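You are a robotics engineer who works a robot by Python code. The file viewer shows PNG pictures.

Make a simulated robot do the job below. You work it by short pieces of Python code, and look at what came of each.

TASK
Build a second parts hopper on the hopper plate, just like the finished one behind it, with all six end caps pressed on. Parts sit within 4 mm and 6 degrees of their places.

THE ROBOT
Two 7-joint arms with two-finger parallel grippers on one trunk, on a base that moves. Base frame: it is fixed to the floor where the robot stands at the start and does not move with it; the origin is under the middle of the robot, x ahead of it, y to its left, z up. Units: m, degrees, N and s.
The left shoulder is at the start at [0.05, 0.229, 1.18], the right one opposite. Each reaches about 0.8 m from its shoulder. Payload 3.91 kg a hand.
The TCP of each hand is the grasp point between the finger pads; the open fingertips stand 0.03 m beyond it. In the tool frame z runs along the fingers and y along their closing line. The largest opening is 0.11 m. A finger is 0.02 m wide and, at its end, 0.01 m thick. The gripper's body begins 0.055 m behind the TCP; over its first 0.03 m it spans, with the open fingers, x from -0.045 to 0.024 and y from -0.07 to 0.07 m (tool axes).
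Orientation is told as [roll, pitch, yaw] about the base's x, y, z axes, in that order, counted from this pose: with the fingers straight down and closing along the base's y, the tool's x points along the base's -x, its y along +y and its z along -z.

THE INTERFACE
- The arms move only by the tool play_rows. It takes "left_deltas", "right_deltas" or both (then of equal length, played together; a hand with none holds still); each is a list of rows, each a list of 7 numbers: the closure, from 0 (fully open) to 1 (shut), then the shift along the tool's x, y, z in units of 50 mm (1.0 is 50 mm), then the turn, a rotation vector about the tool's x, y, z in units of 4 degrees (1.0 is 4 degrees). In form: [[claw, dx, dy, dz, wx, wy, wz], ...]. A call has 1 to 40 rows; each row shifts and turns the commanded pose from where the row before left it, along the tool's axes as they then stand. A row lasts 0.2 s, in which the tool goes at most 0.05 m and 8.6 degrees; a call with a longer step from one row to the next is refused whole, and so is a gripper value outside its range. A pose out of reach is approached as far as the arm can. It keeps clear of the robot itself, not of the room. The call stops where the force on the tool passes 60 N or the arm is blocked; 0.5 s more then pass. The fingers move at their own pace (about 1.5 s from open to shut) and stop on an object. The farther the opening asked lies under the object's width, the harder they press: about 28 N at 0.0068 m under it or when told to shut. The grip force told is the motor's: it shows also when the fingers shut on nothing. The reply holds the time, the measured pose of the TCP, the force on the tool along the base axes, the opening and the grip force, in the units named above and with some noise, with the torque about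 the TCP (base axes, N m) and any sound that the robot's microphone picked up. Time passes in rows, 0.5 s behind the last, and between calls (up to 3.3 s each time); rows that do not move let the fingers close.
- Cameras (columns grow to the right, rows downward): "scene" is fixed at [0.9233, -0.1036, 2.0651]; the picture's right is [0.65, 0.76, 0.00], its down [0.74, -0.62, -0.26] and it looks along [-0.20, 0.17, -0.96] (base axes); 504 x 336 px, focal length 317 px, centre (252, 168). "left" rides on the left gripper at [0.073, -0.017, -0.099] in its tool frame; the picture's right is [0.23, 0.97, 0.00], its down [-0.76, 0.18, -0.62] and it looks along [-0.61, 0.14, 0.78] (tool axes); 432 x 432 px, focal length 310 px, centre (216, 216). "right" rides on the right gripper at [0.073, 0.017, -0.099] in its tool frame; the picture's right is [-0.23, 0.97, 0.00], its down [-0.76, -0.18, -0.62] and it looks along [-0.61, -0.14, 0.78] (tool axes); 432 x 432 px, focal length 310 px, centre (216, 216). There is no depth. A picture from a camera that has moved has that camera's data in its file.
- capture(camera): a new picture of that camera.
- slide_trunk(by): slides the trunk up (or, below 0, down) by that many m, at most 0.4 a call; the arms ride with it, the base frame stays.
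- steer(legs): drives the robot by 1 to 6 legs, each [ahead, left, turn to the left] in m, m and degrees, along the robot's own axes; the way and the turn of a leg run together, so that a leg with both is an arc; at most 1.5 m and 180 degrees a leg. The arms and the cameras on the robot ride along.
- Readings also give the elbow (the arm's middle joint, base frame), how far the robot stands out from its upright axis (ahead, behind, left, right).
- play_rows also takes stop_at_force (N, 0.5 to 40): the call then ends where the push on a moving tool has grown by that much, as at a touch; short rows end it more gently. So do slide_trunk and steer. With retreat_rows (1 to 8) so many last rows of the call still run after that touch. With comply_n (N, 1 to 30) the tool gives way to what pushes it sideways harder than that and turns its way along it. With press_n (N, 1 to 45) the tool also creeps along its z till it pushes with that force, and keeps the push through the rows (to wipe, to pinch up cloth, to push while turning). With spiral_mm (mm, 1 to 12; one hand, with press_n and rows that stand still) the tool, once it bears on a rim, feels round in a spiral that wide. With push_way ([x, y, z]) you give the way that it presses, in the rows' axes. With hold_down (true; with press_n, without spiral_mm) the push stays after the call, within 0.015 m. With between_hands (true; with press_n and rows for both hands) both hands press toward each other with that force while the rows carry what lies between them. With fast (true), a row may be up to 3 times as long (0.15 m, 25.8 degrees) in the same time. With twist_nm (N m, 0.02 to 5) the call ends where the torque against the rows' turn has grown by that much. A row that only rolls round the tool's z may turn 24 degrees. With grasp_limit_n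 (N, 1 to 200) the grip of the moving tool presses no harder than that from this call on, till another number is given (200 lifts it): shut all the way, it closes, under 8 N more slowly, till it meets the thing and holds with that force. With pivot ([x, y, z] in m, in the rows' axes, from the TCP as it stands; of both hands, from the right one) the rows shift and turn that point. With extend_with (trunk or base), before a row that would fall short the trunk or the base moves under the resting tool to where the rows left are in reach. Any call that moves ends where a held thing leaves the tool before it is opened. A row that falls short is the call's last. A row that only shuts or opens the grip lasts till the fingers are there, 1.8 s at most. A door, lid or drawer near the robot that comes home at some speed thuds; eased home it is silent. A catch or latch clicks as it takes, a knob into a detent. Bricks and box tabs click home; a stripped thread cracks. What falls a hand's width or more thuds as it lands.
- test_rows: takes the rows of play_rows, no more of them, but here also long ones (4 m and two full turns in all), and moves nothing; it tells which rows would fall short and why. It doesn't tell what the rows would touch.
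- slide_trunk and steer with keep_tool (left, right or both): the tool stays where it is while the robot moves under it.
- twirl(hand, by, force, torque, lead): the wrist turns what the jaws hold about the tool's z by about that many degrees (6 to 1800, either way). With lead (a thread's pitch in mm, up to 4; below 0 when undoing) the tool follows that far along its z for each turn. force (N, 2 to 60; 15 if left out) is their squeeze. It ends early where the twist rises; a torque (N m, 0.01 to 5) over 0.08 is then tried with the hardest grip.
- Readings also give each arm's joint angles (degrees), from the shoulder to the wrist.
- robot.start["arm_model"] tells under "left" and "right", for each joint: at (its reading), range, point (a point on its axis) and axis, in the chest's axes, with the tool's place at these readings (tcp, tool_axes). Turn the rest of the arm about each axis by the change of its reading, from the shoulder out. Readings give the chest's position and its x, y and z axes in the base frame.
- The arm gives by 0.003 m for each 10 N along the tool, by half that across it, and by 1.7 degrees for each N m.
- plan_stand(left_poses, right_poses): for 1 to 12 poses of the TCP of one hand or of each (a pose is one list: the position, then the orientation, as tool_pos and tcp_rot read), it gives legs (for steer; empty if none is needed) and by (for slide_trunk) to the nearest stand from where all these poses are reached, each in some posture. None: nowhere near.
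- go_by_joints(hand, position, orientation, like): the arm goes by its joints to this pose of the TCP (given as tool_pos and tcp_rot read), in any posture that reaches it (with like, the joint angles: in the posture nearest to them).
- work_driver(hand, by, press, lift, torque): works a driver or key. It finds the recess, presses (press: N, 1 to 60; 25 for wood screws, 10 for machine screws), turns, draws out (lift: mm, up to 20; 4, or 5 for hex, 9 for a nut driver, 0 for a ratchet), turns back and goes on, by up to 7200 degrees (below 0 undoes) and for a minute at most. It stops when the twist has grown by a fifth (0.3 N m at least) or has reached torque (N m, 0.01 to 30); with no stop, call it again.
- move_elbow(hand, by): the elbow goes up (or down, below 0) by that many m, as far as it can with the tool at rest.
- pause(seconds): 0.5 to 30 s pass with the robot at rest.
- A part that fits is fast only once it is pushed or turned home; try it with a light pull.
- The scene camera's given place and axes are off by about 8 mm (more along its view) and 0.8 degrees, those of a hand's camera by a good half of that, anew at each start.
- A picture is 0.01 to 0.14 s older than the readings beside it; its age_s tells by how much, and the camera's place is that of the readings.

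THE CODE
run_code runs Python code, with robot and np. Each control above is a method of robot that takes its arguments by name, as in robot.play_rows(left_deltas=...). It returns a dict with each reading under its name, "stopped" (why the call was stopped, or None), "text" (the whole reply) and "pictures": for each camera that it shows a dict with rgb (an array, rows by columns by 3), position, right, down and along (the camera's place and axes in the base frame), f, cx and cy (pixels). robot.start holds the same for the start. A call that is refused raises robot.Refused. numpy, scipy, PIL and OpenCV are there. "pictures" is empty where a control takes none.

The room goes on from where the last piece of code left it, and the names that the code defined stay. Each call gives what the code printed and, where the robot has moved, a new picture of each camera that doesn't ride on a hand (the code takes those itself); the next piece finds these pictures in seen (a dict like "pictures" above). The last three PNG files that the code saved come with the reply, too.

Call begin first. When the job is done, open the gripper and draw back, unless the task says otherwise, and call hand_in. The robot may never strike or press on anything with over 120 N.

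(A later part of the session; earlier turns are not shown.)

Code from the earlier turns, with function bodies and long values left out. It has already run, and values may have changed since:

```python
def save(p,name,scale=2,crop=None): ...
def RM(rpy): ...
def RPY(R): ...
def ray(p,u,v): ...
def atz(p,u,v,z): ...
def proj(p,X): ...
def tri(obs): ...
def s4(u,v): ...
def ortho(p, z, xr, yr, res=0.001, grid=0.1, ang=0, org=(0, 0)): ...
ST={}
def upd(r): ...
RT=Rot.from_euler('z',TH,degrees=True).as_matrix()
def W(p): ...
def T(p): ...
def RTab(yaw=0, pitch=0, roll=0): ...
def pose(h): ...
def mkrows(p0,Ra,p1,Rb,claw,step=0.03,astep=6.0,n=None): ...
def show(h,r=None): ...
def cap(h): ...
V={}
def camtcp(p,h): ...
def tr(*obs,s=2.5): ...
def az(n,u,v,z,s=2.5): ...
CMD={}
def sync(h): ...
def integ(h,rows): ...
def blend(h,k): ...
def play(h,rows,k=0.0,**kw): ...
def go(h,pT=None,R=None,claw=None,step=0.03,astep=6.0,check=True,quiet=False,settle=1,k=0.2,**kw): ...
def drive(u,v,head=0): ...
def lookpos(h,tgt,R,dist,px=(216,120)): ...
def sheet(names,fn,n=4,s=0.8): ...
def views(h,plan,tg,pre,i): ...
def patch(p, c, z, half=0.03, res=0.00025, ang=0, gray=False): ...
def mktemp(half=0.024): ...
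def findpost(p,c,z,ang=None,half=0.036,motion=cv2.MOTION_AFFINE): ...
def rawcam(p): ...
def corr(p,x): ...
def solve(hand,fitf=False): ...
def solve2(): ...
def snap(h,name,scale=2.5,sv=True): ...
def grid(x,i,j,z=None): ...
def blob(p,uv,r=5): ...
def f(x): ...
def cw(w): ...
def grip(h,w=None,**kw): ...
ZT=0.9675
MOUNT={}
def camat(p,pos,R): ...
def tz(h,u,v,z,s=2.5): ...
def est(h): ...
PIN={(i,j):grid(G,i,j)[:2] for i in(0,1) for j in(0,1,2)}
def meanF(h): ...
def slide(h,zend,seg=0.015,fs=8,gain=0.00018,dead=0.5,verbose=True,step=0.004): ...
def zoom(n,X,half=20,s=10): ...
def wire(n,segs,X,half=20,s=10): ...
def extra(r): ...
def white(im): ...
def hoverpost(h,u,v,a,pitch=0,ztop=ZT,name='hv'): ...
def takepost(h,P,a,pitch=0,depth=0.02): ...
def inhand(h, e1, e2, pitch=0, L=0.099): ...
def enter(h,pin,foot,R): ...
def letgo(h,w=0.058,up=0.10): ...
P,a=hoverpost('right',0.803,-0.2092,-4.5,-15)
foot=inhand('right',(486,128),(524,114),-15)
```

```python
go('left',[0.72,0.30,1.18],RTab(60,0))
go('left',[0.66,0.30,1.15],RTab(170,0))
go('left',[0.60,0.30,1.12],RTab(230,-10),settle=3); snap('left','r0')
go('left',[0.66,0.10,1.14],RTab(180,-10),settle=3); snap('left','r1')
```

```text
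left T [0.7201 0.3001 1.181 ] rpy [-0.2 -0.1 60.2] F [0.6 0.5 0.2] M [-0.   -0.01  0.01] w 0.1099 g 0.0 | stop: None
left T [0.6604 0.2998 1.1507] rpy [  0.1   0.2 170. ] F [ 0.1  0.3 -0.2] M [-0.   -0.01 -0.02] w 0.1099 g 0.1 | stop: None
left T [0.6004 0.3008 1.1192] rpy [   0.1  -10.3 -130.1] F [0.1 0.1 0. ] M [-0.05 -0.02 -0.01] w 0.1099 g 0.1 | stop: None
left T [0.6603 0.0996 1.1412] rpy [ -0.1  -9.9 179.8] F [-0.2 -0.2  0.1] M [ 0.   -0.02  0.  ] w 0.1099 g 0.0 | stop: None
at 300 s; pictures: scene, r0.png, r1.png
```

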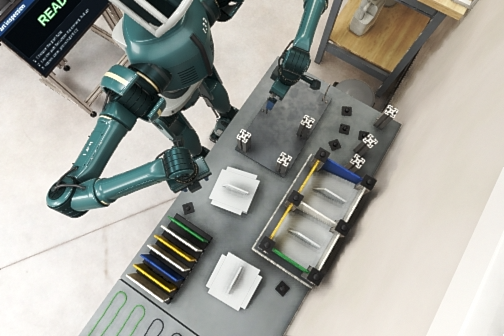

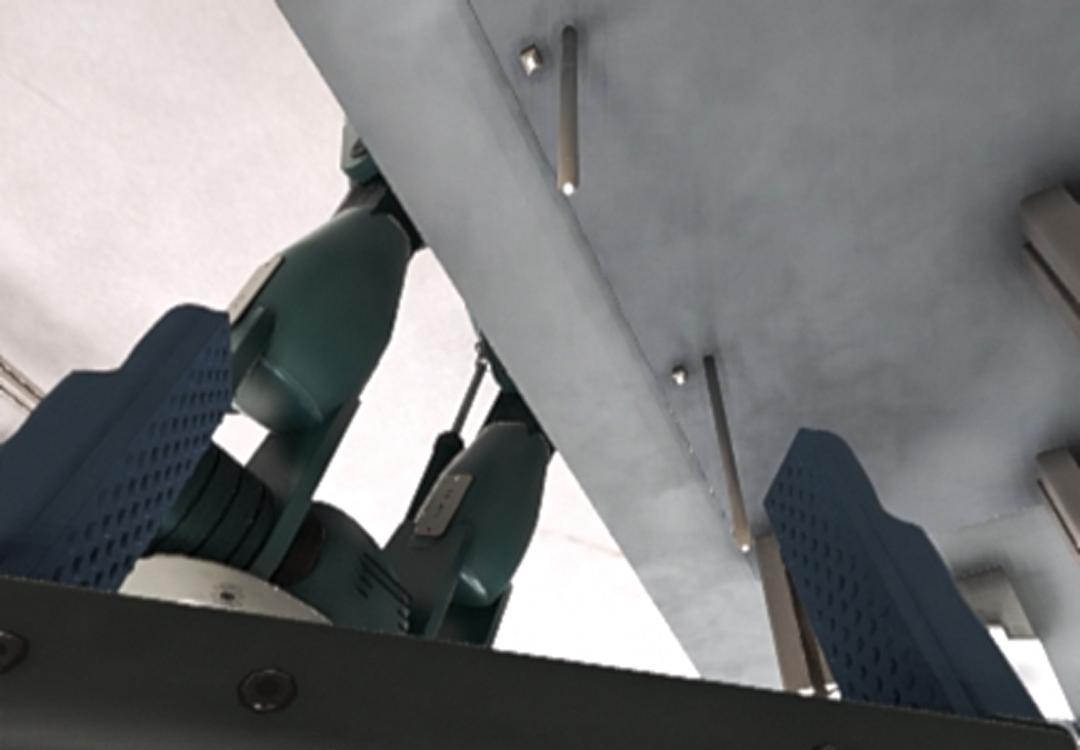

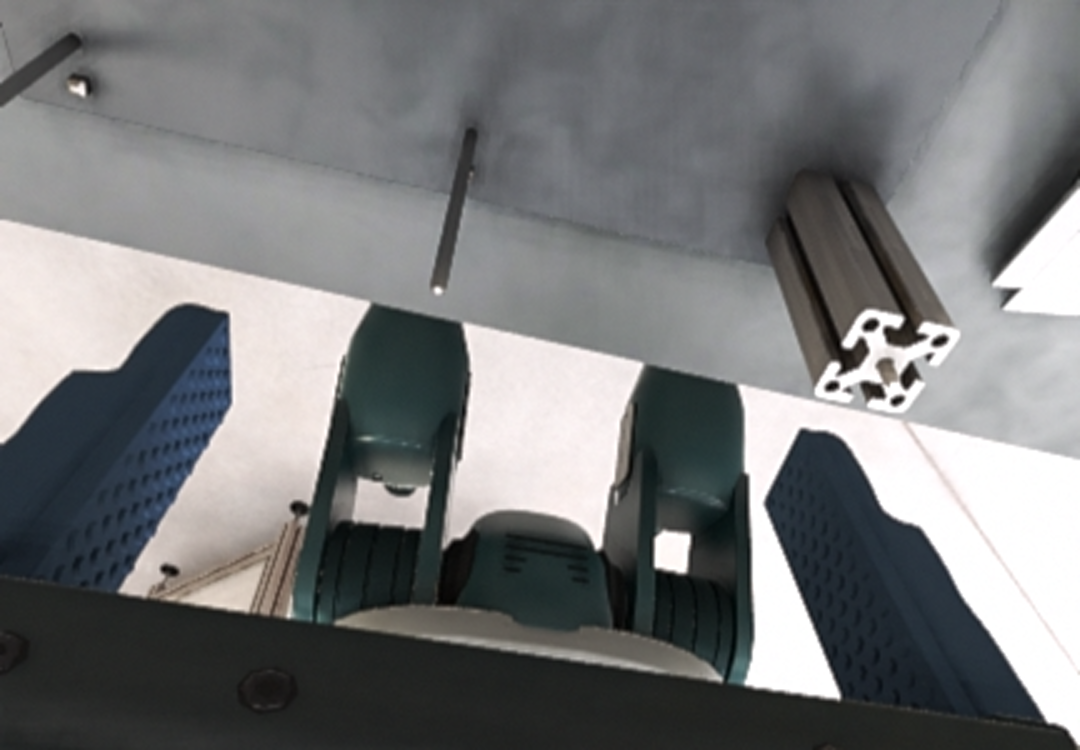

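```python
print('edge',az('r1',200,265,0.8475),az('r1',1000,440,0.8475))
print('thigh top front',tr(('r0',300,400),('r1',395,445)))
print('pelvis vent',tr(('r0',385,590),('r1',520,555)))
print('white plate',tr(('r0',330,622),('r1',480,612)))
print('thigh plate corner',tr(('r0',360,400),('r1',452,402)))
for pit in(-20,-25,-30):
    R=RTab(-1.6,pit); print(pit,robot.plan_stand(left_poses=[list(W([1.028,0.3316,0.9475]))+list(RPY(R)),list(W([1.028,0.3316,1.125]))+list(RPY(R)),list(W([1.008,0.09,0.9475]))+list(RPY(RTab(-8.4,pit)))])['text'])
```

```text
edge [0.5023 0.257  0.8475] [ 0.4939 -0.2338  0.8475]
thigh top front (array([0.3206, 0.1505, 0.7654]), np.float64(0.4))
pelvis vent (array([0.3421, 0.0475, 0.8764]), np.float64(0.2))
white plate (array([0.3191, 0.0696, 0.9124]), np.float64(0.8))
thigh plate corner (array([0.3382, 0.1107, 0.7259]), np.float64(2.1))
-20 legs: [[0.0, 0.15, 0.0], [0.0, 0.0, -60.0]]
by: 0.0
-25 legs: [[0.0, 0.075, 0.0], [0.0, 0.0, -60.0]]
by: 0.0
-30 legs: [[0.0, 0.075, 0.0], [0.0, 0.0, -60.0]]
by: 0.0
at 300 s; pictures: scene
```

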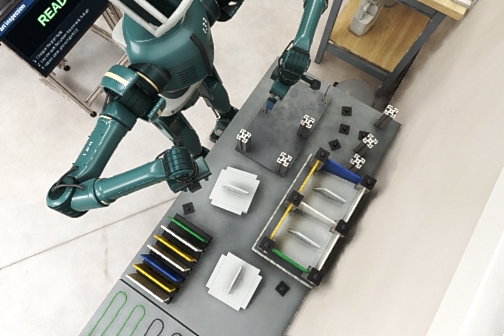

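```python
go('left',[0.68,0.28,1.16],RTab(90,0))
go('left',[0.72,0.28,1.16],RTab(0,-20))
drive(0.35,0.05)
go('left',[0.95,0.33,1.08],RTab(-1.6,-20),claw=cw(0.058))
P,a=hoverpost('left',1.028,0.3316,-1.6,-20)
```

```text
left T [0.6787 0.2794 1.1601] rpy [ 0.1 -0.2 89.7] F [ 0.2 -0.2  0.3] M [-0.01 -0.04  0.01] w 0.1099 g 0.0 | stop: None
left T [0.7197 0.2803 1.1602] rpy [  0.2 -20.3  -0.3] F [ 0.  -0.3 -0.4] M [-0.02  0.01 -0.02] w 0.1099 g 0.0 | stop: None
robot at [0.352 0.048] 0.4 None [0.463, 0.295, 0.557, 0.593]
left T [0.9485 0.3275 1.0807] rpy [ -0.1 -19.8  -1.6] F [-1.1 -0.1  0.7] M [-0.01 -0.04  0.02] w 0.0578 g 0.0 | stop: None
left T [1.0022 0.3326 1.0182] rpy [ -0.2 -20.1  -1.6] F [-0.6 -1.  -0.1] M [ 0.01 -0.   -0.02] w 0.0578 g 0.0 | stop: None
seen 0.743 [1.028  0.3318 0.9675] -1.52 1.007 by cmd [1.0264 0.3312 0.9675] -1.55
Traceback (most recent call last):
  File "code41", line 6, in <module>
    P,a=hoverpost('left',1.028,0.3316,-1.6,-20)
        ~~~~~~~~~^^^^^^^^^^^^^^^^^^^^^^^^^^^^^^
  File "code32", line 11, in hoverpost
    assert d['cc']>0.85
           ^^^^^^^^^^^^
AssertionError
at 313 s; pictures: scene, hv.png
```

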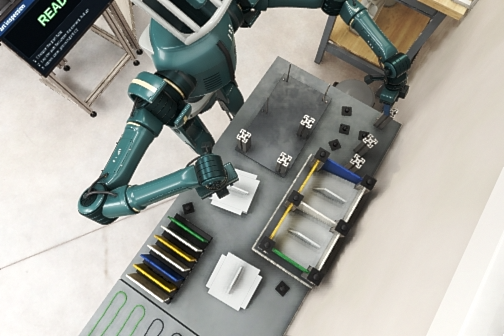

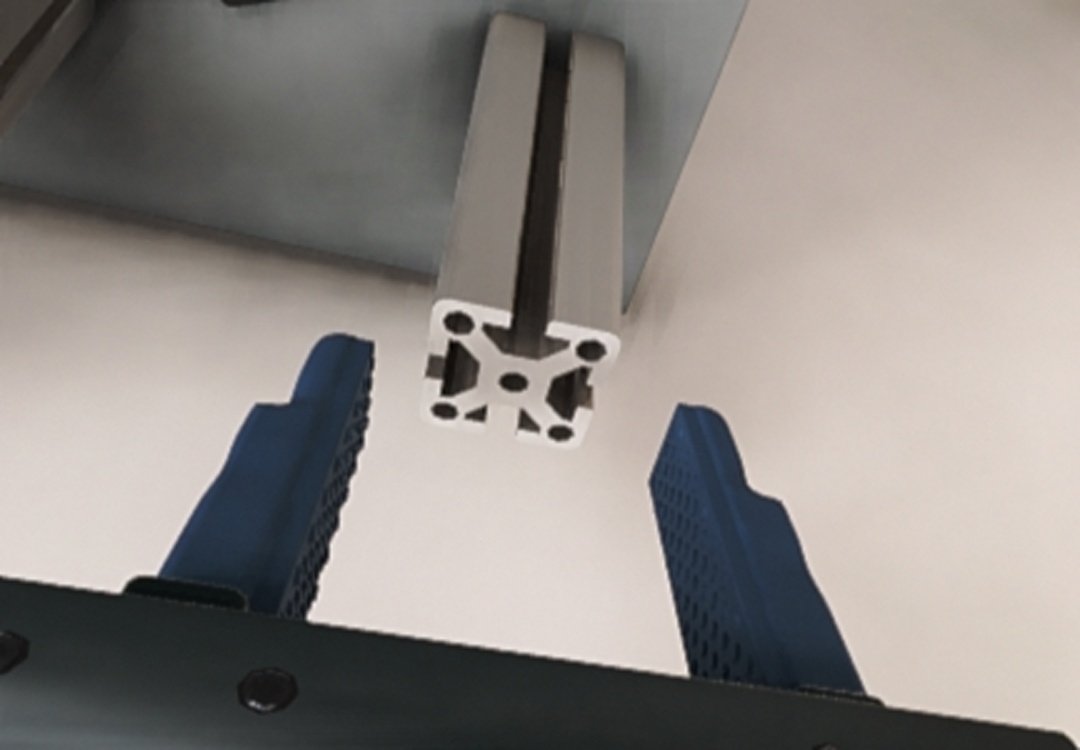

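```python
def hoverpost(h,u,v,a,pitch=0,ztop=ZT,name='hv'):
    R=RTab(a,pitch); zt=T(R[:,2]); g=np.array([u,v,ztop-0.02])
    r=go(h,g-zt*0.075,R,claw=cw(0.058),settle=4,k=0.4,step=0.02,stop_at_force=6); assert not r['stopped']
    q=snap(h,name); d=findpost(q,[u,v],ztop,a,half=0.03)
    d2=findpost(camat(q,*CMD[h]),[u,v],ztop,a,half=0.03)
    print('seen',round(d['cc'],3),d['P'][0],round(d['yaw'],2),round(d['scale'],3),'by cmd',d2['P'][0],round(d2['yaw'],2))
    assert d['cc']>0.68 and abs(d['scale']-1)<0.03
    return (d['P'][0]+d2['P'][0])/2,(d['yaw']+d2['yaw'])/2
takepost('left',[1.0272,0.3315,ZT],-1.55,-20)
```

```text
left T [1.027  0.3309 0.946 ] rpy [ -0.1 -19.8  -1.7] F [-0.6  0.2  0.3] M [ 0.01 -0.    0.02] w 0.0537 g 0.1 | stop: None
left T [1.0281 0.3318 0.9465] rpy [ -0.1 -19.8  -1.7] F [-0.1  0.   0.1] M [-0.01  0.   -0.01] w 0.04 g 27.5 | stop: None
left T [1.0286 0.3312 1.1245] rpy [ -0.1 -19.8  -1.6] F [-0.4 -0.2 -1. ] M [-0.01  0.   -0.01] w 0.04 g 27.4 | stop: None
at 321 s; pictures: scene, held.png
```

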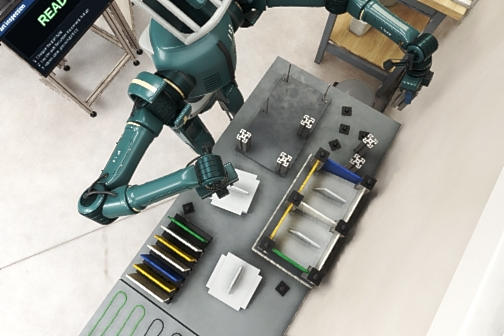

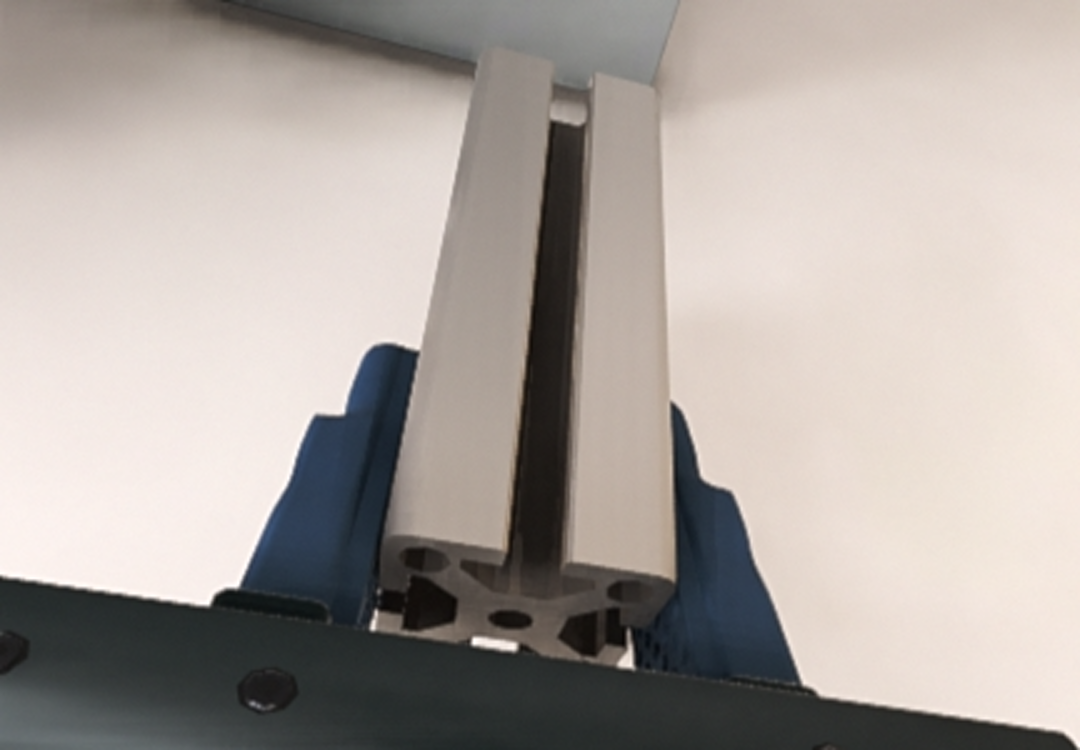

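```python
foot=inhand('left',(553,60),(594,72),-20); print(RM([0,-20,0])@foot)
go('left',[0.85,0.30,1.13],RTab(0,-20),step=0.025)
enter('left',(1,2),foot,RTab(0.1,-20))
```

```text
foot in tool [ 0.0357 -0.      0.0924] slot 0.009013796039200876
[-0.002 -0.    -0.099]
left T [0.8502 0.301  1.1308] rpy [ -0.1 -20.2  -0. ] F [-0.2  0.4 -1.6] M [-0.03 -0.   -0.02] w 0.04 g 27.7 | stop: None
left T [0.7802 0.2971 1.1233] rpy [ -0.1 -20.1   0. ] F [ 0.4 -0.4 -2.4] M [ 0.04 -0.04  0.  ] w 0.04 g 27.8 | stop: None
left T [0.7794 0.2935 1.0995] rpy [ -0.2 -20.1  -0. ] F [-0.  -0.1 -1.2] M [ 0.01  0.05 -0.01] w 0.04 g 27.8 | stop: None
est err [ 0.4911 -1.3531  1.6552]
left T [0.7793 0.2957 1.0802] rpy [ -0.2 -20.1  -0. ] F [ 0.3 -0.2 -2.3] M [0.02 0.03 0.04] w 0.04 g 28.1 | stop: None
[0.779  0.295  1.0658] F [-0.3 -0.1 -2.1] M [0.   0.04 0.06]
[0.7786 0.2949 1.0514] F [-0.1  0.1 -1.8] M [-0.01 -0.05  0.01]
[0.7791 0.2947 1.0356] F [-0.  -0.2 -1.8] M [ 0.03 -0.03 -0.02]
[0.7795 0.2946 1.0203] F [-0.5 -0.4 -1.6] M [-0.02 -0.   -0.02]
[0.7782 0.2957 1.0049] F [-0.   0.5 -1.7] M [-0.01 -0.02  0.02]
[0.7794 0.2954 0.9906] F [ 0.6 -2.6 -1.9] M [0.   0.01 0.05]
[0.7786 0.295  0.9762] F [-0.2  0.2 -1.6] M [-0.    0.02  0.03]
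[0.7793 0.2954 0.9617] F [ 0.2  0.3 -2.3] M [ 0.02 -0.03  0.04]
STOPPED stopped in row 3 (left hand): the force on the tool changed by as much as was asked; the commanded pose now lies on the row's line, as far along as the tool got
[0.7786 0.2963 0.9593] F [ 1.2 -0.4  0.3] M [0.05 0.05 0.02]
foot z 0.8603
at 344 s; pictures: scene, seat.png
```

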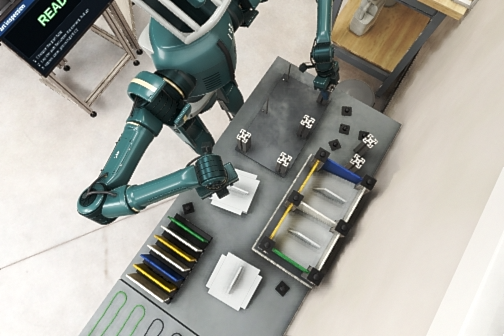

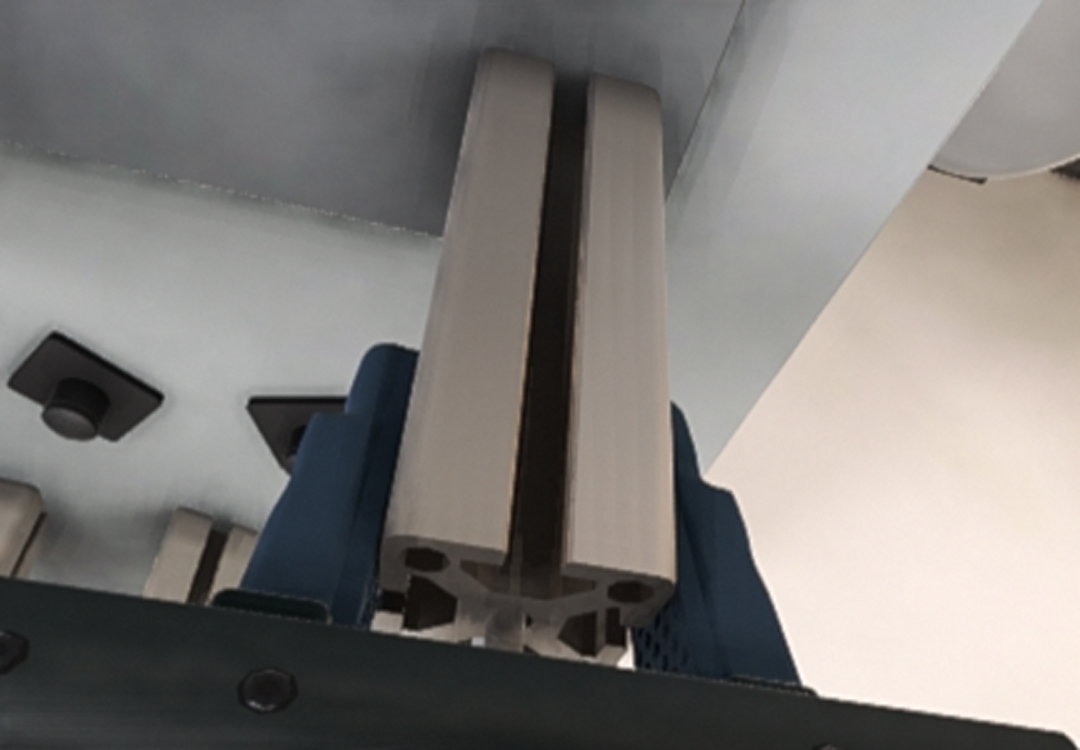

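```python
letgo('left',up=0.11)
go('left',[0.93,0.21,1.08],RTab(-20.4,-20))
P,a=hoverpost('left',1.0122,0.1838,-20.4,-20)
takepost('left',P,a,-20)
```

```text
left T [0.7777 0.2954 0.9587] rpy [ -0.1 -20.1   0. ] F [ 0.3 -0.8  0.5] M [ 0.02 -0.03  0.  ] w 0.0582 g 0.1 | stop: None
left T [0.7793 0.2958 1.068 ] rpy [ -0.1 -20.1   0. ] F [ 0.   0.4 -0.3] M [-0.01  0.01 -0.01] w 0.0582 g 0.1 | stop: None
left T [0.9299 0.2096 1.0805] rpy [ -0.2 -19.7 -19.9] F [1.6 0.1 0.4] M [-0.   -0.04 -0.01] w 0.0582 g 0.1 | stop: None
left T [0.986  0.1941 1.0171] rpy [ -0.1 -19.8 -20.3] F [ 0.4 -0.  -0.5] M [0.01 0.01 0.02] w 0.0582 g 0.1 | stop: None
seen 0.862 [1.0124 0.1825 0.9675] -20.34 1.015 by cmd [1.0132 0.1827 0.9675] -20.46
left T [1.0126 0.1828 0.9466] rpy [  0.3 -20.2 -20.3] F [0.9 0.1 0.3] M [-0.03 -0.03  0.02] w 0.054 g 0.1 | stop: None
left T [1.0122 0.1834 0.9467] rpy [  0.1 -19.9 -20.4] F [0.4 0.8 0. ] M [ 0.01  0.05 -0.02] w 0.0398 g 27.8 | stop: None
left T [1.0127 0.1818 1.1232] rpy [  0.2 -20.1 -20.4] F [-0.3  0.6 -2.3] M [-0.01  0.01 -0.01] w 0.0398 g 28.8 | stop: None
at 365 s; pictures: scene, hv.png, held.png
```

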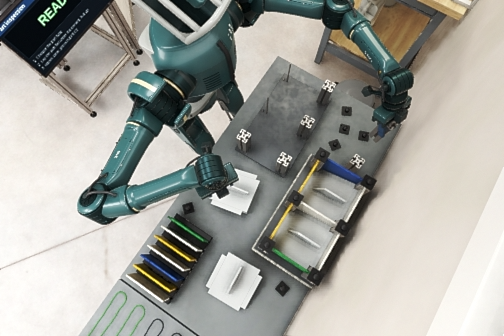

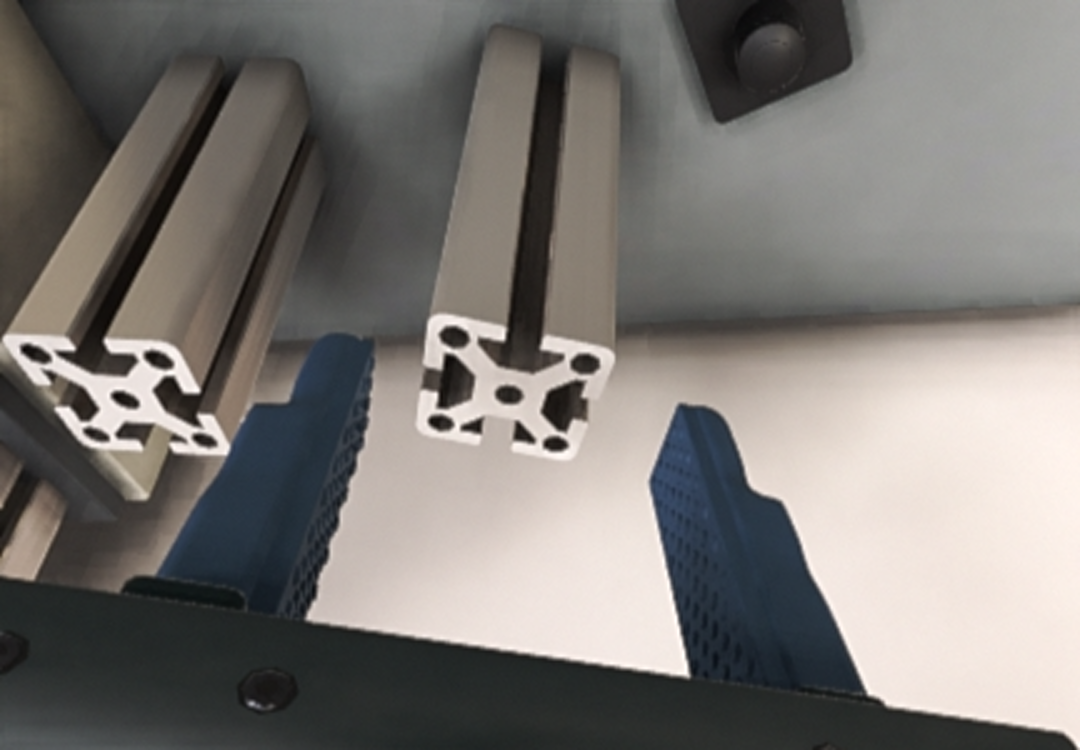

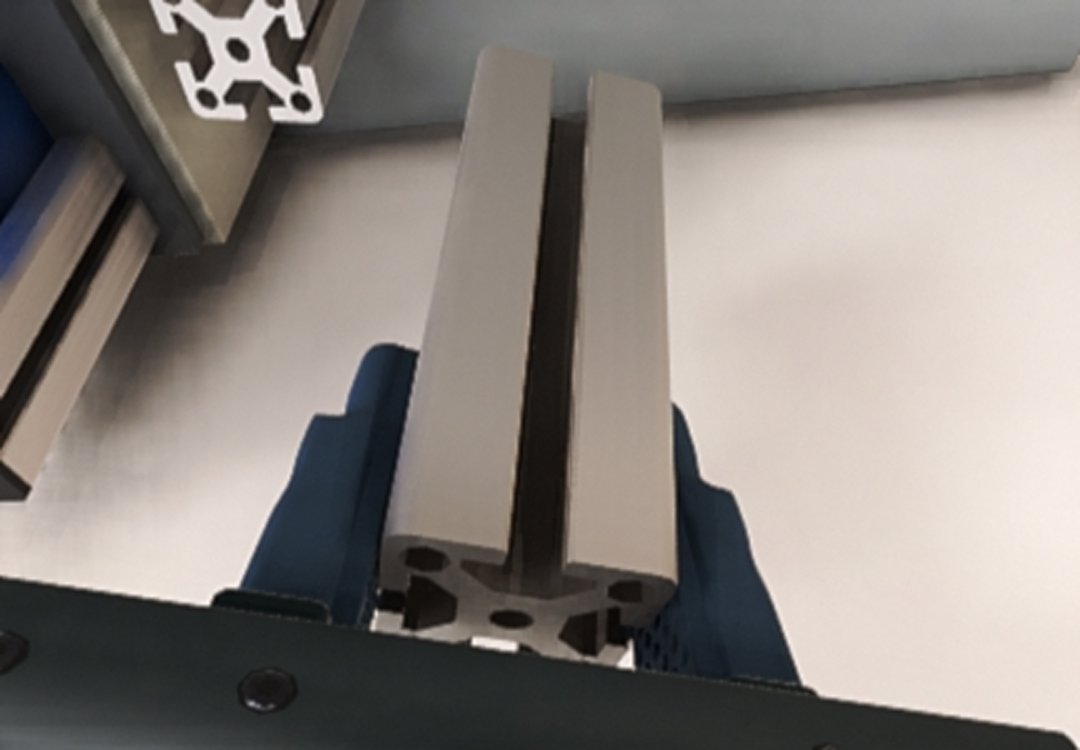

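```python
foot=inhand('left',(553,58),(594,70),-20); print(RM([0,-20,0])@foot)
go('left',[0.80,0.20,1.135],RTab(0,-20),step=0.025)
drive(0.22,0.03)
enter('left',(0,1),foot,RTab(0.1,-20))
```

```text
foot in tool [ 0.0361 -0.0001  0.0922] slot 0.008993962160473181
[-0.0024 -0.0001 -0.099 ]
left T [0.7999 0.1986 1.1327] rpy [ -0.1 -19.9   0. ] F [ 0.4 -0.2 -1.4] M [ 0.03  0.   -0.03] w 0.0398 g 27.8 | stop: None
robot at [0.217 0.028] 0.0 None [0.472, 0.295, 0.489, 0.593]
left T [0.6095 0.1248 1.1253] rpy [ -0.1 -20.    0. ] F [-0.1  0.7 -1.8] M [-0.01 -0.01  0.03] w 0.0398 g 28.0 | stop: None
left T [0.6096 0.1249 1.0977] rpy [  0. -20.  -0.] F [ 0.6 -1.2 -1.9] M [ 0.02 -0.03 -0.02] w 0.0398 g 28.1 | stop: None
est err [ 0.006   0.3893 -0.5566]
left T [0.6109 0.124  1.0798] rpy [ -0.1 -20.    0. ] F [-0.9 -1.1 -1.9] M [-0.07  0.02 -0.01] w 0.0398 g 28.3 | stop: None
[0.6099 0.1245 1.0643] F [ 0.4 -0.2 -1.8] M [-0.03 -0.05 -0.01]
[0.6096 0.1263 1.0521] F [ 0.1 -0.4 -1.9] M [-0.02 -0.03  0.  ]
[0.6093 0.1253 1.0348] F [ 0.8 -0.1 -1.9] M [-0.01 -0.09  0.03]
[0.6091 0.1255 1.0213] F [-0.1 -0.2 -1.9] M [ 0.01 -0.01 -0.02]
[0.6101 0.1251 1.0053] F [-0.  -0.3 -1.9] M [ 0.02 -0.01 -0.01]
[0.6105 0.1246 0.9912] F [ 0.1 -0.2 -1.8] M [ 0.01 -0.04  0.01]
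[0.6096 0.1241 0.9753] F [ 1.3 -0.1 -1.7] M [ 0.04 -0.03  0.  ]
[0.6093 0.1253 0.961 ] F [ 1.  -1.9 -1.3] M [0.06 0.   0.03]
STOPPED stopped in row 3 (left hand): the force on the tool changed by as much as was asked; the commanded pose now lies on the row's line, as far along as the tool got
[0.6103 0.1256 0.958 ] F [-0.7 -0.4  0.2] M [-0.    0.03  0.04]
foot z 0.8589999999999999
at 390 s; pictures: scene, seat.png
```

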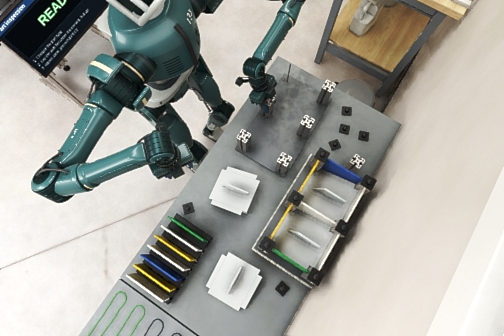

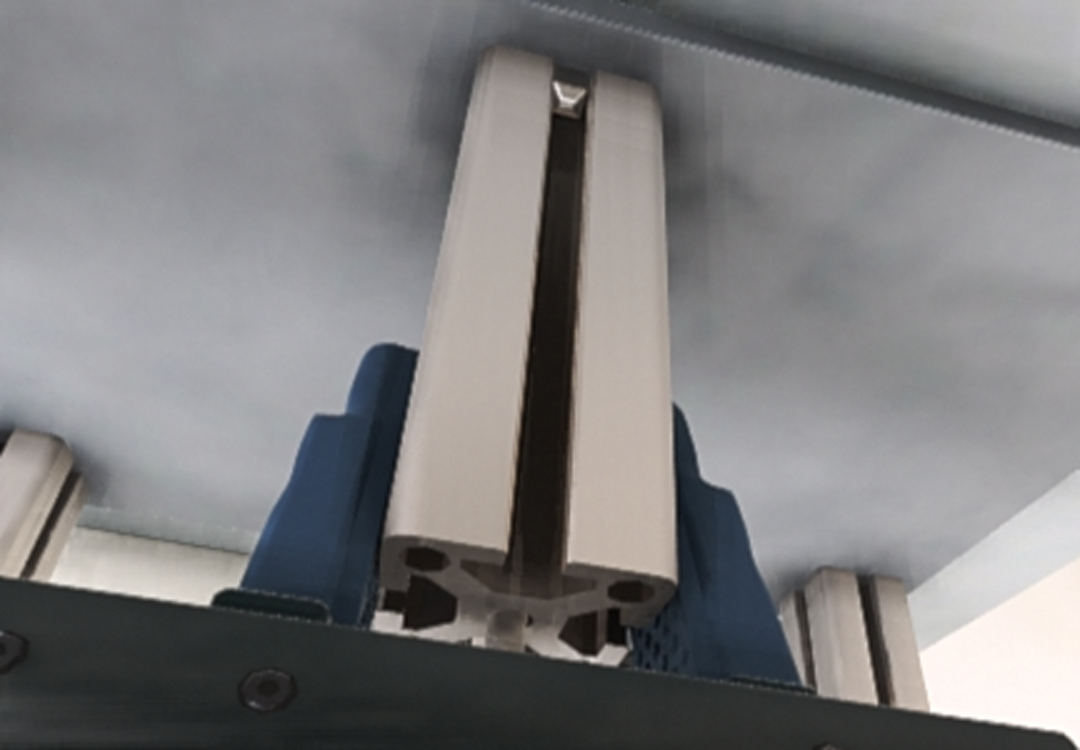

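```python
letgo('left',up=0.12)
def boxpts(lo,hi,n=0.004):
    g=[np.linspace(a,b,max(2,int((b-a)/n)+1)) for a,b in zip(lo,hi)]
    return np.stack(np.meshgrid(*g),-1).reshape(-1,3)
BODY=np.vstack([boxpts([-0.045,-0.072,-0.105],[0.03,0.072,-0.055]),boxpts([-0.045,-0.045,-0.2],[0.045,0.045,-0.105],0.008),boxpts([0.03,-0.045,-0.125],[0.095,0.02,-0.08]),boxpts([-0.012,-0.048,-0.055],[0.012,0.048,0.01]),boxpts([-0.01,-0.038,0.01],[0.01,0.038,0.03])])
def clear(pT,R,obst,pts=None):
    P=np.array(pT)+(BODY if pts is None else pts)@(RT.T@R).T
    return [round(float(np.linalg.norm(np.maximum(0,np.maximum(np.array(lo)-P,P-np.array(hi))),axis=1).min()),4) for lo,hi in obst]
MODEL=[([0.864,-0.016,0.9],[0.905,0.0245,1.075]),([1.035,-0.016,0.9],[1.076,0.0245,1.075]),([0.9,-0.3,0.9],[1.04,0.008,1.07]),([0.848,-0.4,0.8],[1.09,0.041,0.94]),([0.855,-0.4,0.8],[1.085,0.034,0.951])]
for pit in(-15,-20,-25,-30):
  for dep in (0.02,0.008):
    R=RTab(-8.4,pit); g=np.array([1.008,0.090,ZT-dep]); zt=T(R[:,2])
    print(pit,dep,np.min([clear(g-zt*s,R,MODEL) for s in(0,0.02,0.04,0.06,0.08)],0),np.min([clear(g+[0,0,s],R,MODEL) for s in(0,0.02,0.04,0.06,0.08)],0))
```

```text
left T [0.6103 0.1257 0.958 ] rpy [ -0.1 -19.9   0.1] F [ 0.6 -0.4 -0.4] M [ 0.    0.01 -0.02] w 0.0578 g 0.0 | stop: None
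left T [0.6102 0.1247 1.0774] rpy [ -0.  -19.8  -0.1] F [-0.1 -0.6  0.1] M [-0.   -0.01  0.02] w 0.0578 g 0.0 | stop: None
-15 0.02 [0.0273 0.0071 0.0065 0.     0.0064] [0.0348 0.0071 0.0065 0.     0.0064]
-15 0.008 [0.0303 0.0071 0.0065 0.0073 0.0067] [0.0348 0.0071 0.0065 0.0073 0.0067]
-20 0.02 [0.0153 0.0128 0.0073 0.0005 0.0064] [0.0293 0.0128 0.0073 0.0005 0.0064]
-20 0.008 [0.019  0.0128 0.0073 0.0066 0.0071] [0.0293 0.0128 0.0073 0.0066 0.0071]
-25 0.02 [0.0079 0.0188 0.0082 0.0004 0.0063] [0.0222 0.0188 0.0082 0.0004 0.0063]
-25 0.008 [0.0092 0.0188 0.0082 0.0059 0.0074] [0.0222 0.0188 0.0082 0.0059 0.0074]
-30 0.02 [0.0078 0.0245 0.0091 0.0008 0.0063] [0.0159 0.0245 0.0091 0.0008 0.0063]
-30 0.008 [0.0078 0.0245 0.0091 0.0054 0.0075] [0.0159 0.0245 0.0091 0.0054 0.0075]
at 397 s; pictures: scene
```

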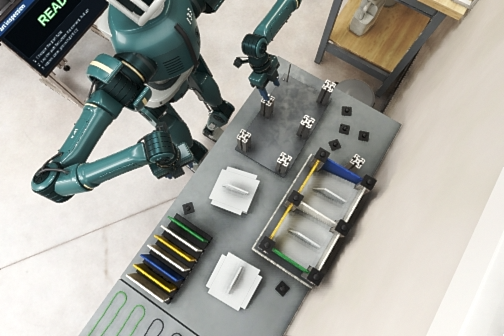

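```python
def tx(h,u,v,x,s=2.5):
    o,d=ray(MOUNT[h],(u+.5)/s-.5,(v+.5)/s-.5); return o+d*(x-o[0])/d[0]
print([tx('left',*e,0.01) for e in[(373,342),(325,337),(290,405),(255,405),(160,578)]])
go('left',[0.66,0.20,1.13],RTab(-8.4,-20))
drive(0.35,0.0)
go('left',[0.97,0.13,1.11],RTab(-8.4,-20))
go('left',[0.982,0.10,1.08],step=0.01,stop_at_force=5)
P,a=hoverpost('left',1.008,0.0900,-8.4,-20)
```

```text
[array([ 0.01  , -0.0297,  0.0304]), array([ 0.01  , -0.0381,  0.0286]), array([ 0.01  , -0.0384,  0.0032]), array([ 0.01  , -0.0432,  0.0013]), array([ 0.01  , -0.043 , -0.0387])]
left T [0.6586 0.2    1.1318] rpy [ -0.1 -20.   -8.3] F [-0.6 -1.1  0.4] M [0.01 0.03 0.01] w 0.0578 g 0.1 | stop: None
robot at [0.347 0.002] 0.2 None [0.466, 0.295, 0.513, 0.593]
left T [0.9733 0.1313 1.112 ] rpy [ -0.1 -20.   -8.3] F [-0.8  0.1 -0.2] M [ 0.01 -0.04  0.  ] w 0.0578 g 0.0 | stop: None
left T [0.9841 0.1009 1.0803] rpy [ -0.1 -20.   -8.3] F [-0.5 -0.   0.8] M [0.02 0.02 0.03] w 0.0578 g 0.1 | stop: None
left T [0.9832 0.0947 1.0194] rpy [ -0.1 -20.   -8.3] F [ 0.  -0.6  0.6] M [-0.03  0.02 -0.01] w 0.0578 g 0.1 | stop: None
seen 0.818 [1.0088 0.0902 0.9675] -8.41 1.021 by cmd [1.0059 0.0904 0.9675] -8.41
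at 408 s; pictures: scene, hv.png
```

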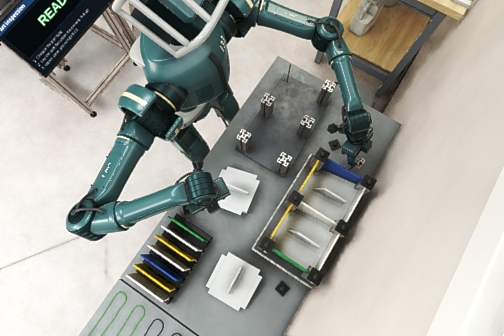

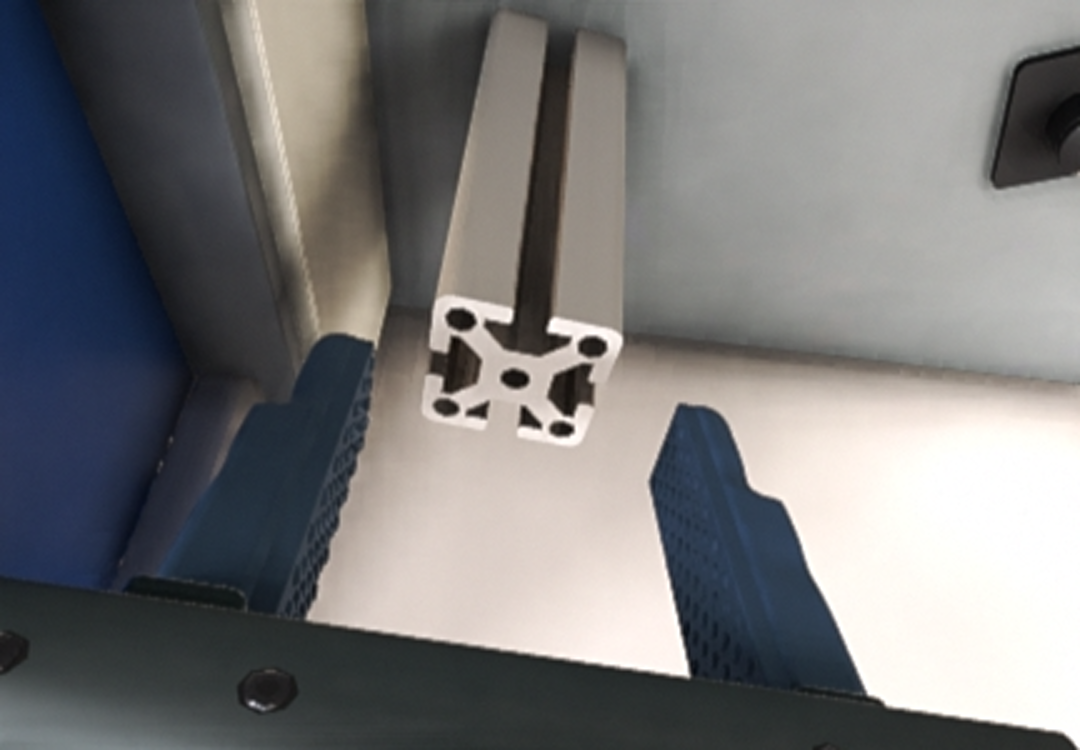

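```python
h='left'; R=RTab(-8.4,-20); g=np.array([1.0075,0.0903,ZT-0.012])
r=go(h,g,R,claw=cw(0.052),step=0.006,stop_at_force=4,settle=3,k=0); assert not r['stopped']
grip(h)
go(h,g+[0,0.002,0.012],step=0.004,stop_at_force=8)
go(h,g+[0,0.04,0.04],step=0.008,stop_at_force=8)
go(h,[0.98,0.17,1.14],step=0.02,settle=3)
snap(h,'held')
```

```text
left T [1.009  0.0902 0.9566] rpy [ -0.1 -20.   -8.3] F [-0.8 -0.4  0.2] M [0.01 0.02 0.01] w 0.0518 g 0.1 | stop: None
left T [1.009  0.0904 0.9564] rpy [ -0.1 -20.   -8.2] F [ 0.2 -0.7  0.7] M [ 0.03 -0.02 -0.02] w 0.0398 g 28.0 | stop: None
left T [1.0099 0.0926 0.9698] rpy [ -0.2 -20.2  -8.2] F [-1.1 -0.1 -1.4] M [-0.   -0.01  0.01] w 0.0398 g 27.5 | stop: None
left T [1.0084 0.1303 0.9967] rpy [ -0.1 -20.1  -8.3] F [ 0.   0.4 -1.9] M [ 0.01 -0.    0.02] w 0.0398 g 28.6 | stop: None
left T [0.9787 0.1698 1.1419] rpy [ -0.1 -20.1  -8.3] F [ 0.2  0.  -1.4] M [-0.    0.02  0.02] w 0.0398 g 28.5 | stop: None
at 419 s; pictures: scene, held.png
```

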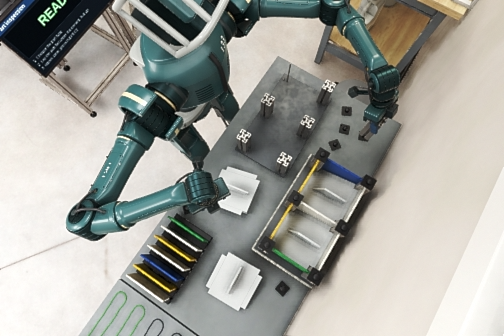

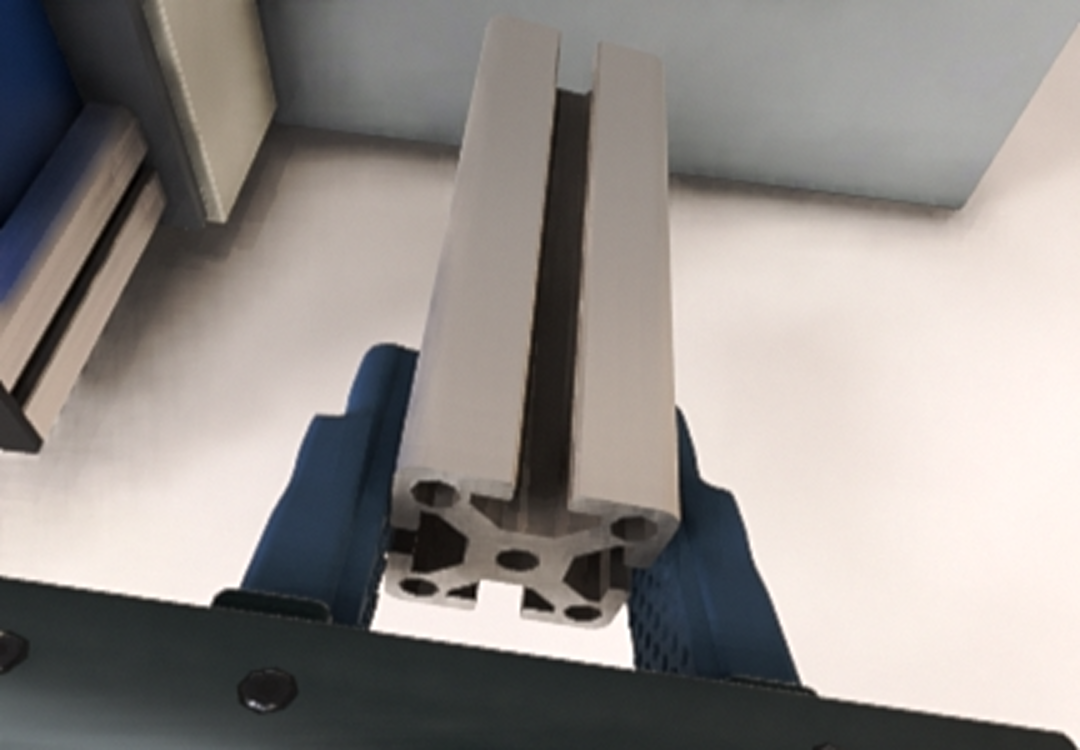

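```python
foot=inhand('left',(560,30),(599,41),-20,L=0.109); print(RM([0,-20,0])@foot)
go('left',[0.80,0.25,1.145],RTab(0,-20),step=0.025)
drive(0.22,0.03)
enter('left',(0,2),foot,RTab(0.1,-20))
```

```text
foot in tool [0.0405 0.0005 0.1013] slot 0.008762793518457565
[-0.0034  0.0005 -0.109 ]
left T [0.8015 0.2484 1.1453] rpy [  0.2 -20.1   0.1] F [ 0.6  0.1 -0.8] M [-0.02  0.02 -0.02] w 0.0398 g 28.1 | stop: None
robot at [0.227 0.033] 0.0 None [0.472, 0.295, 0.55, 0.593]
left T [0.6116 0.2943 1.1351] rpy [  0.2 -20.1  -0. ] F [ 0.4 -0.1 -2.3] M [-0.01 -0.01  0.  ] w 0.0398 g 28.2 | stop: None
left T [0.6112 0.2935 1.1059] rpy [  0.2 -20.1  -0. ] F [ 0.6  0.5 -0.9] M [-0.03 -0.   -0.07] w 0.0398 g 28.2 | stop: None
est err [ 0.7058 -0.5907 -1.4881]
left T [0.6093 0.2927 1.0911] rpy [  0.2 -20.4  -0.1] F [ 2.1  0.2 -1.4] M [ 0.1  -0.23  0.  ] w 0.0398 g 27.9 | stop: None
[0.6099 0.2943 1.0749] F [ 2.5  0.9 -1.3] M [ 0.11 -0.2  -0.03]
[0.6102 0.2928 1.0596] F [-0.1  0.2 -2. ] M [ 0.   -0.02  0.03]
[0.6095 0.2953 1.0452] F [ 1.5 -0.5 -1.8] M [-0.05 -0.07  0.01]
[0.6106 0.2942 1.0303] F [-0.2  0.2 -2.4] M [ 0.03  0.01 -0.01]
[0.61   0.2938 1.0142] F [-0.1  0.1 -1.7] M [-0.    0.02  0.04]
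[0.6111 0.2937 1.0008] F [ 0.4  0.3 -1.7] M [-0.   -0.04  0.  ]
[0.6098 0.2923 0.9852] F [ 1.9  1.2 -0.7] M [-0.01  0.   -0.05]
[0.6105 0.2932 0.9707] F [ 0.1 -0.1 -2.1] M [ 0.02 -0.02 -0.01]
STOPPED stopped in row 3 (left hand): the force on the tool changed by as much as was asked; the commanded pose now lies on the row's line, as far along as the tool got
[0.61   0.2937 0.9683] F [0.8 0.5 0.1] M [-0.02 -0.02  0.01]
foot z 0.8593
at 444 s; pictures: scene, seat.png
```

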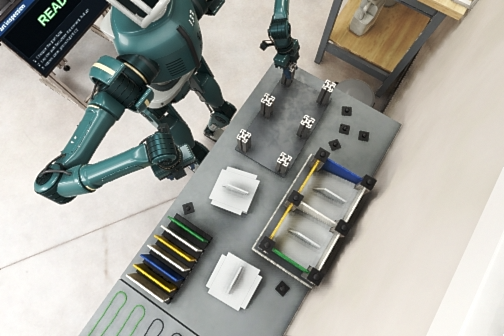

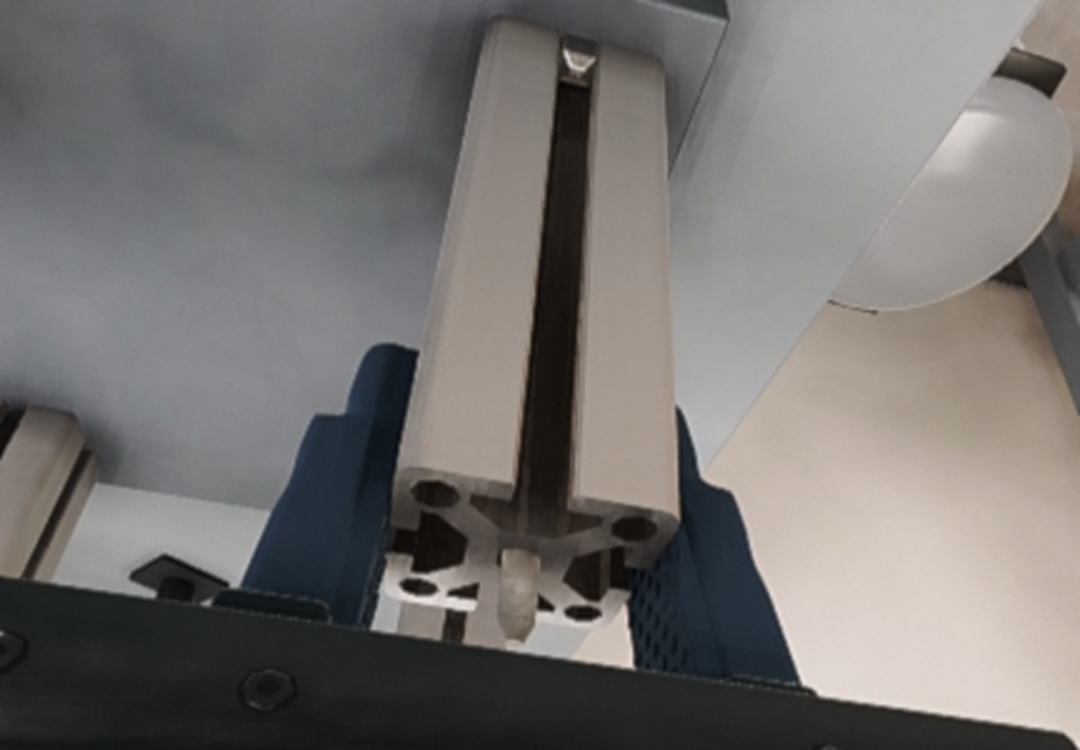

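```python
letgo('left',up=0.11)
grip('left',0.11)
i=0
for p,yaw,pit in [([0.60,0.22,1.14],-10,5),([0.60,0.05,1.14],-10,5),([0.72,0.04,1.14],-10,0),([0.72,0.22,1.14],-10,0),([0.70,0.22,1.16],80,0),([0.70,0.06,1.17],80,0),([0.70,-0.08,1.17],80,5),([0.66,0.06,1.17],170,15),([0.66,0.22,1.17],170,15),([0.68,0.25,1.18],90,0)]:
    try: go('left',p,RTab(yaw,pit),settle=4,quiet=True)
    except RuntimeError as e: print(p,str(e)[:200]); continue
    snap('left','q%d'%i,sv=False); i+=1
sheet(['q%d'%k for k in range(i)],'sh.png',3,1.0)
PO={}
for k,c in PIN.items():
    ob=[];ya=[]
    for n in['q%d'%k for k in range(i)]:
        X=W([*c,0.98])
        if (X-V[n]['position'])@V[n]['along']<0.05: continue
        uv=proj(V[n],X)
        if 20<uv[0]<412 and 20<uv[1]<240:
            d=findpost(V[n],c,0.98,0,half=0.028)
            if d and d['cc']>0.83: ob.append((V[n],*d['uv'][1:].mean(0))); ya.append([*d['P'][1:].mean(0)[:2],d['yaw'],d['scale']])
    if len(ob)>1: print(k,len(ob),T(tri(ob)[0]),np.mean(ya,0),np.std(ya,0),c)
    if ob: PO[k]=np.mean(ya,0)
print(PO)
```

```text
left T [0.6101 0.2925 0.9683] rpy [  0.  -20.1   0.1] F [-0.   0.2 -0.7] M [ 0.05 -0.01  0.01] w 0.0578 g 0.0 | stop: None
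left T [0.6103 0.2949 1.0792] rpy [  0.  -20.1   0.1] F [0.1 0.8 0.8] M [0.03 0.01 0.  ] w 0.0578 g 0.0 | stop: None
left T [0.6103 0.2951 1.0789] rpy [  0.  -20.1   0.1] F [ 0.9  0.7 -0.8] M [ 0.02 -0.02  0.  ] w 0.1095 g 0.0 | stop: None
(0, 1) 4 [0.6072 0.125  0.9801] [ 0.6072  0.1251 -0.0169  1.0082] [0.001  0.0011 0.0545 0.0013] [0.6076 0.125 ]
(0, 2) 3 [0.6071 0.2944 0.9779] [0.6074 0.294  0.0449 1.0084] [0.001  0.0005 0.0305 0.0009] [0.6072 0.295 ]
(1, 1) 2 [0.7764 0.1235 0.9843] [ 0.7782  0.1255 -0.1575  1.0096] [0.0009 0.0003 0.0342 0.0021] [0.7776 0.1253]
(1, 2) 3 [0.7763 0.2949 0.9803] [ 0.7765  0.2953 -0.002   1.007 ] [0.0001 0.0004 0.0435 0.0016] [0.7772 0.2953]
{(0, 0): array([ 0.6059, -0.0465, -0.3861,  1.0093]), (0, 1): array([ 0.6072,  0.1251, -0.0169,  1.0082]), (0, 2): array([0.6074, 0.294 , 0.0449, 1.0084]), (1, 0): array([ 0.7769, -0.0462,  0.0891,  1.0032]), (1, 1): array([ 0.7782,  0.1255, -0.1575,  1.0096]), (1, 2): array([ 0.7765,  0.2953, -0.002 ,  1.007 ])}
at 477 s; pictures: scene, sh.png
```

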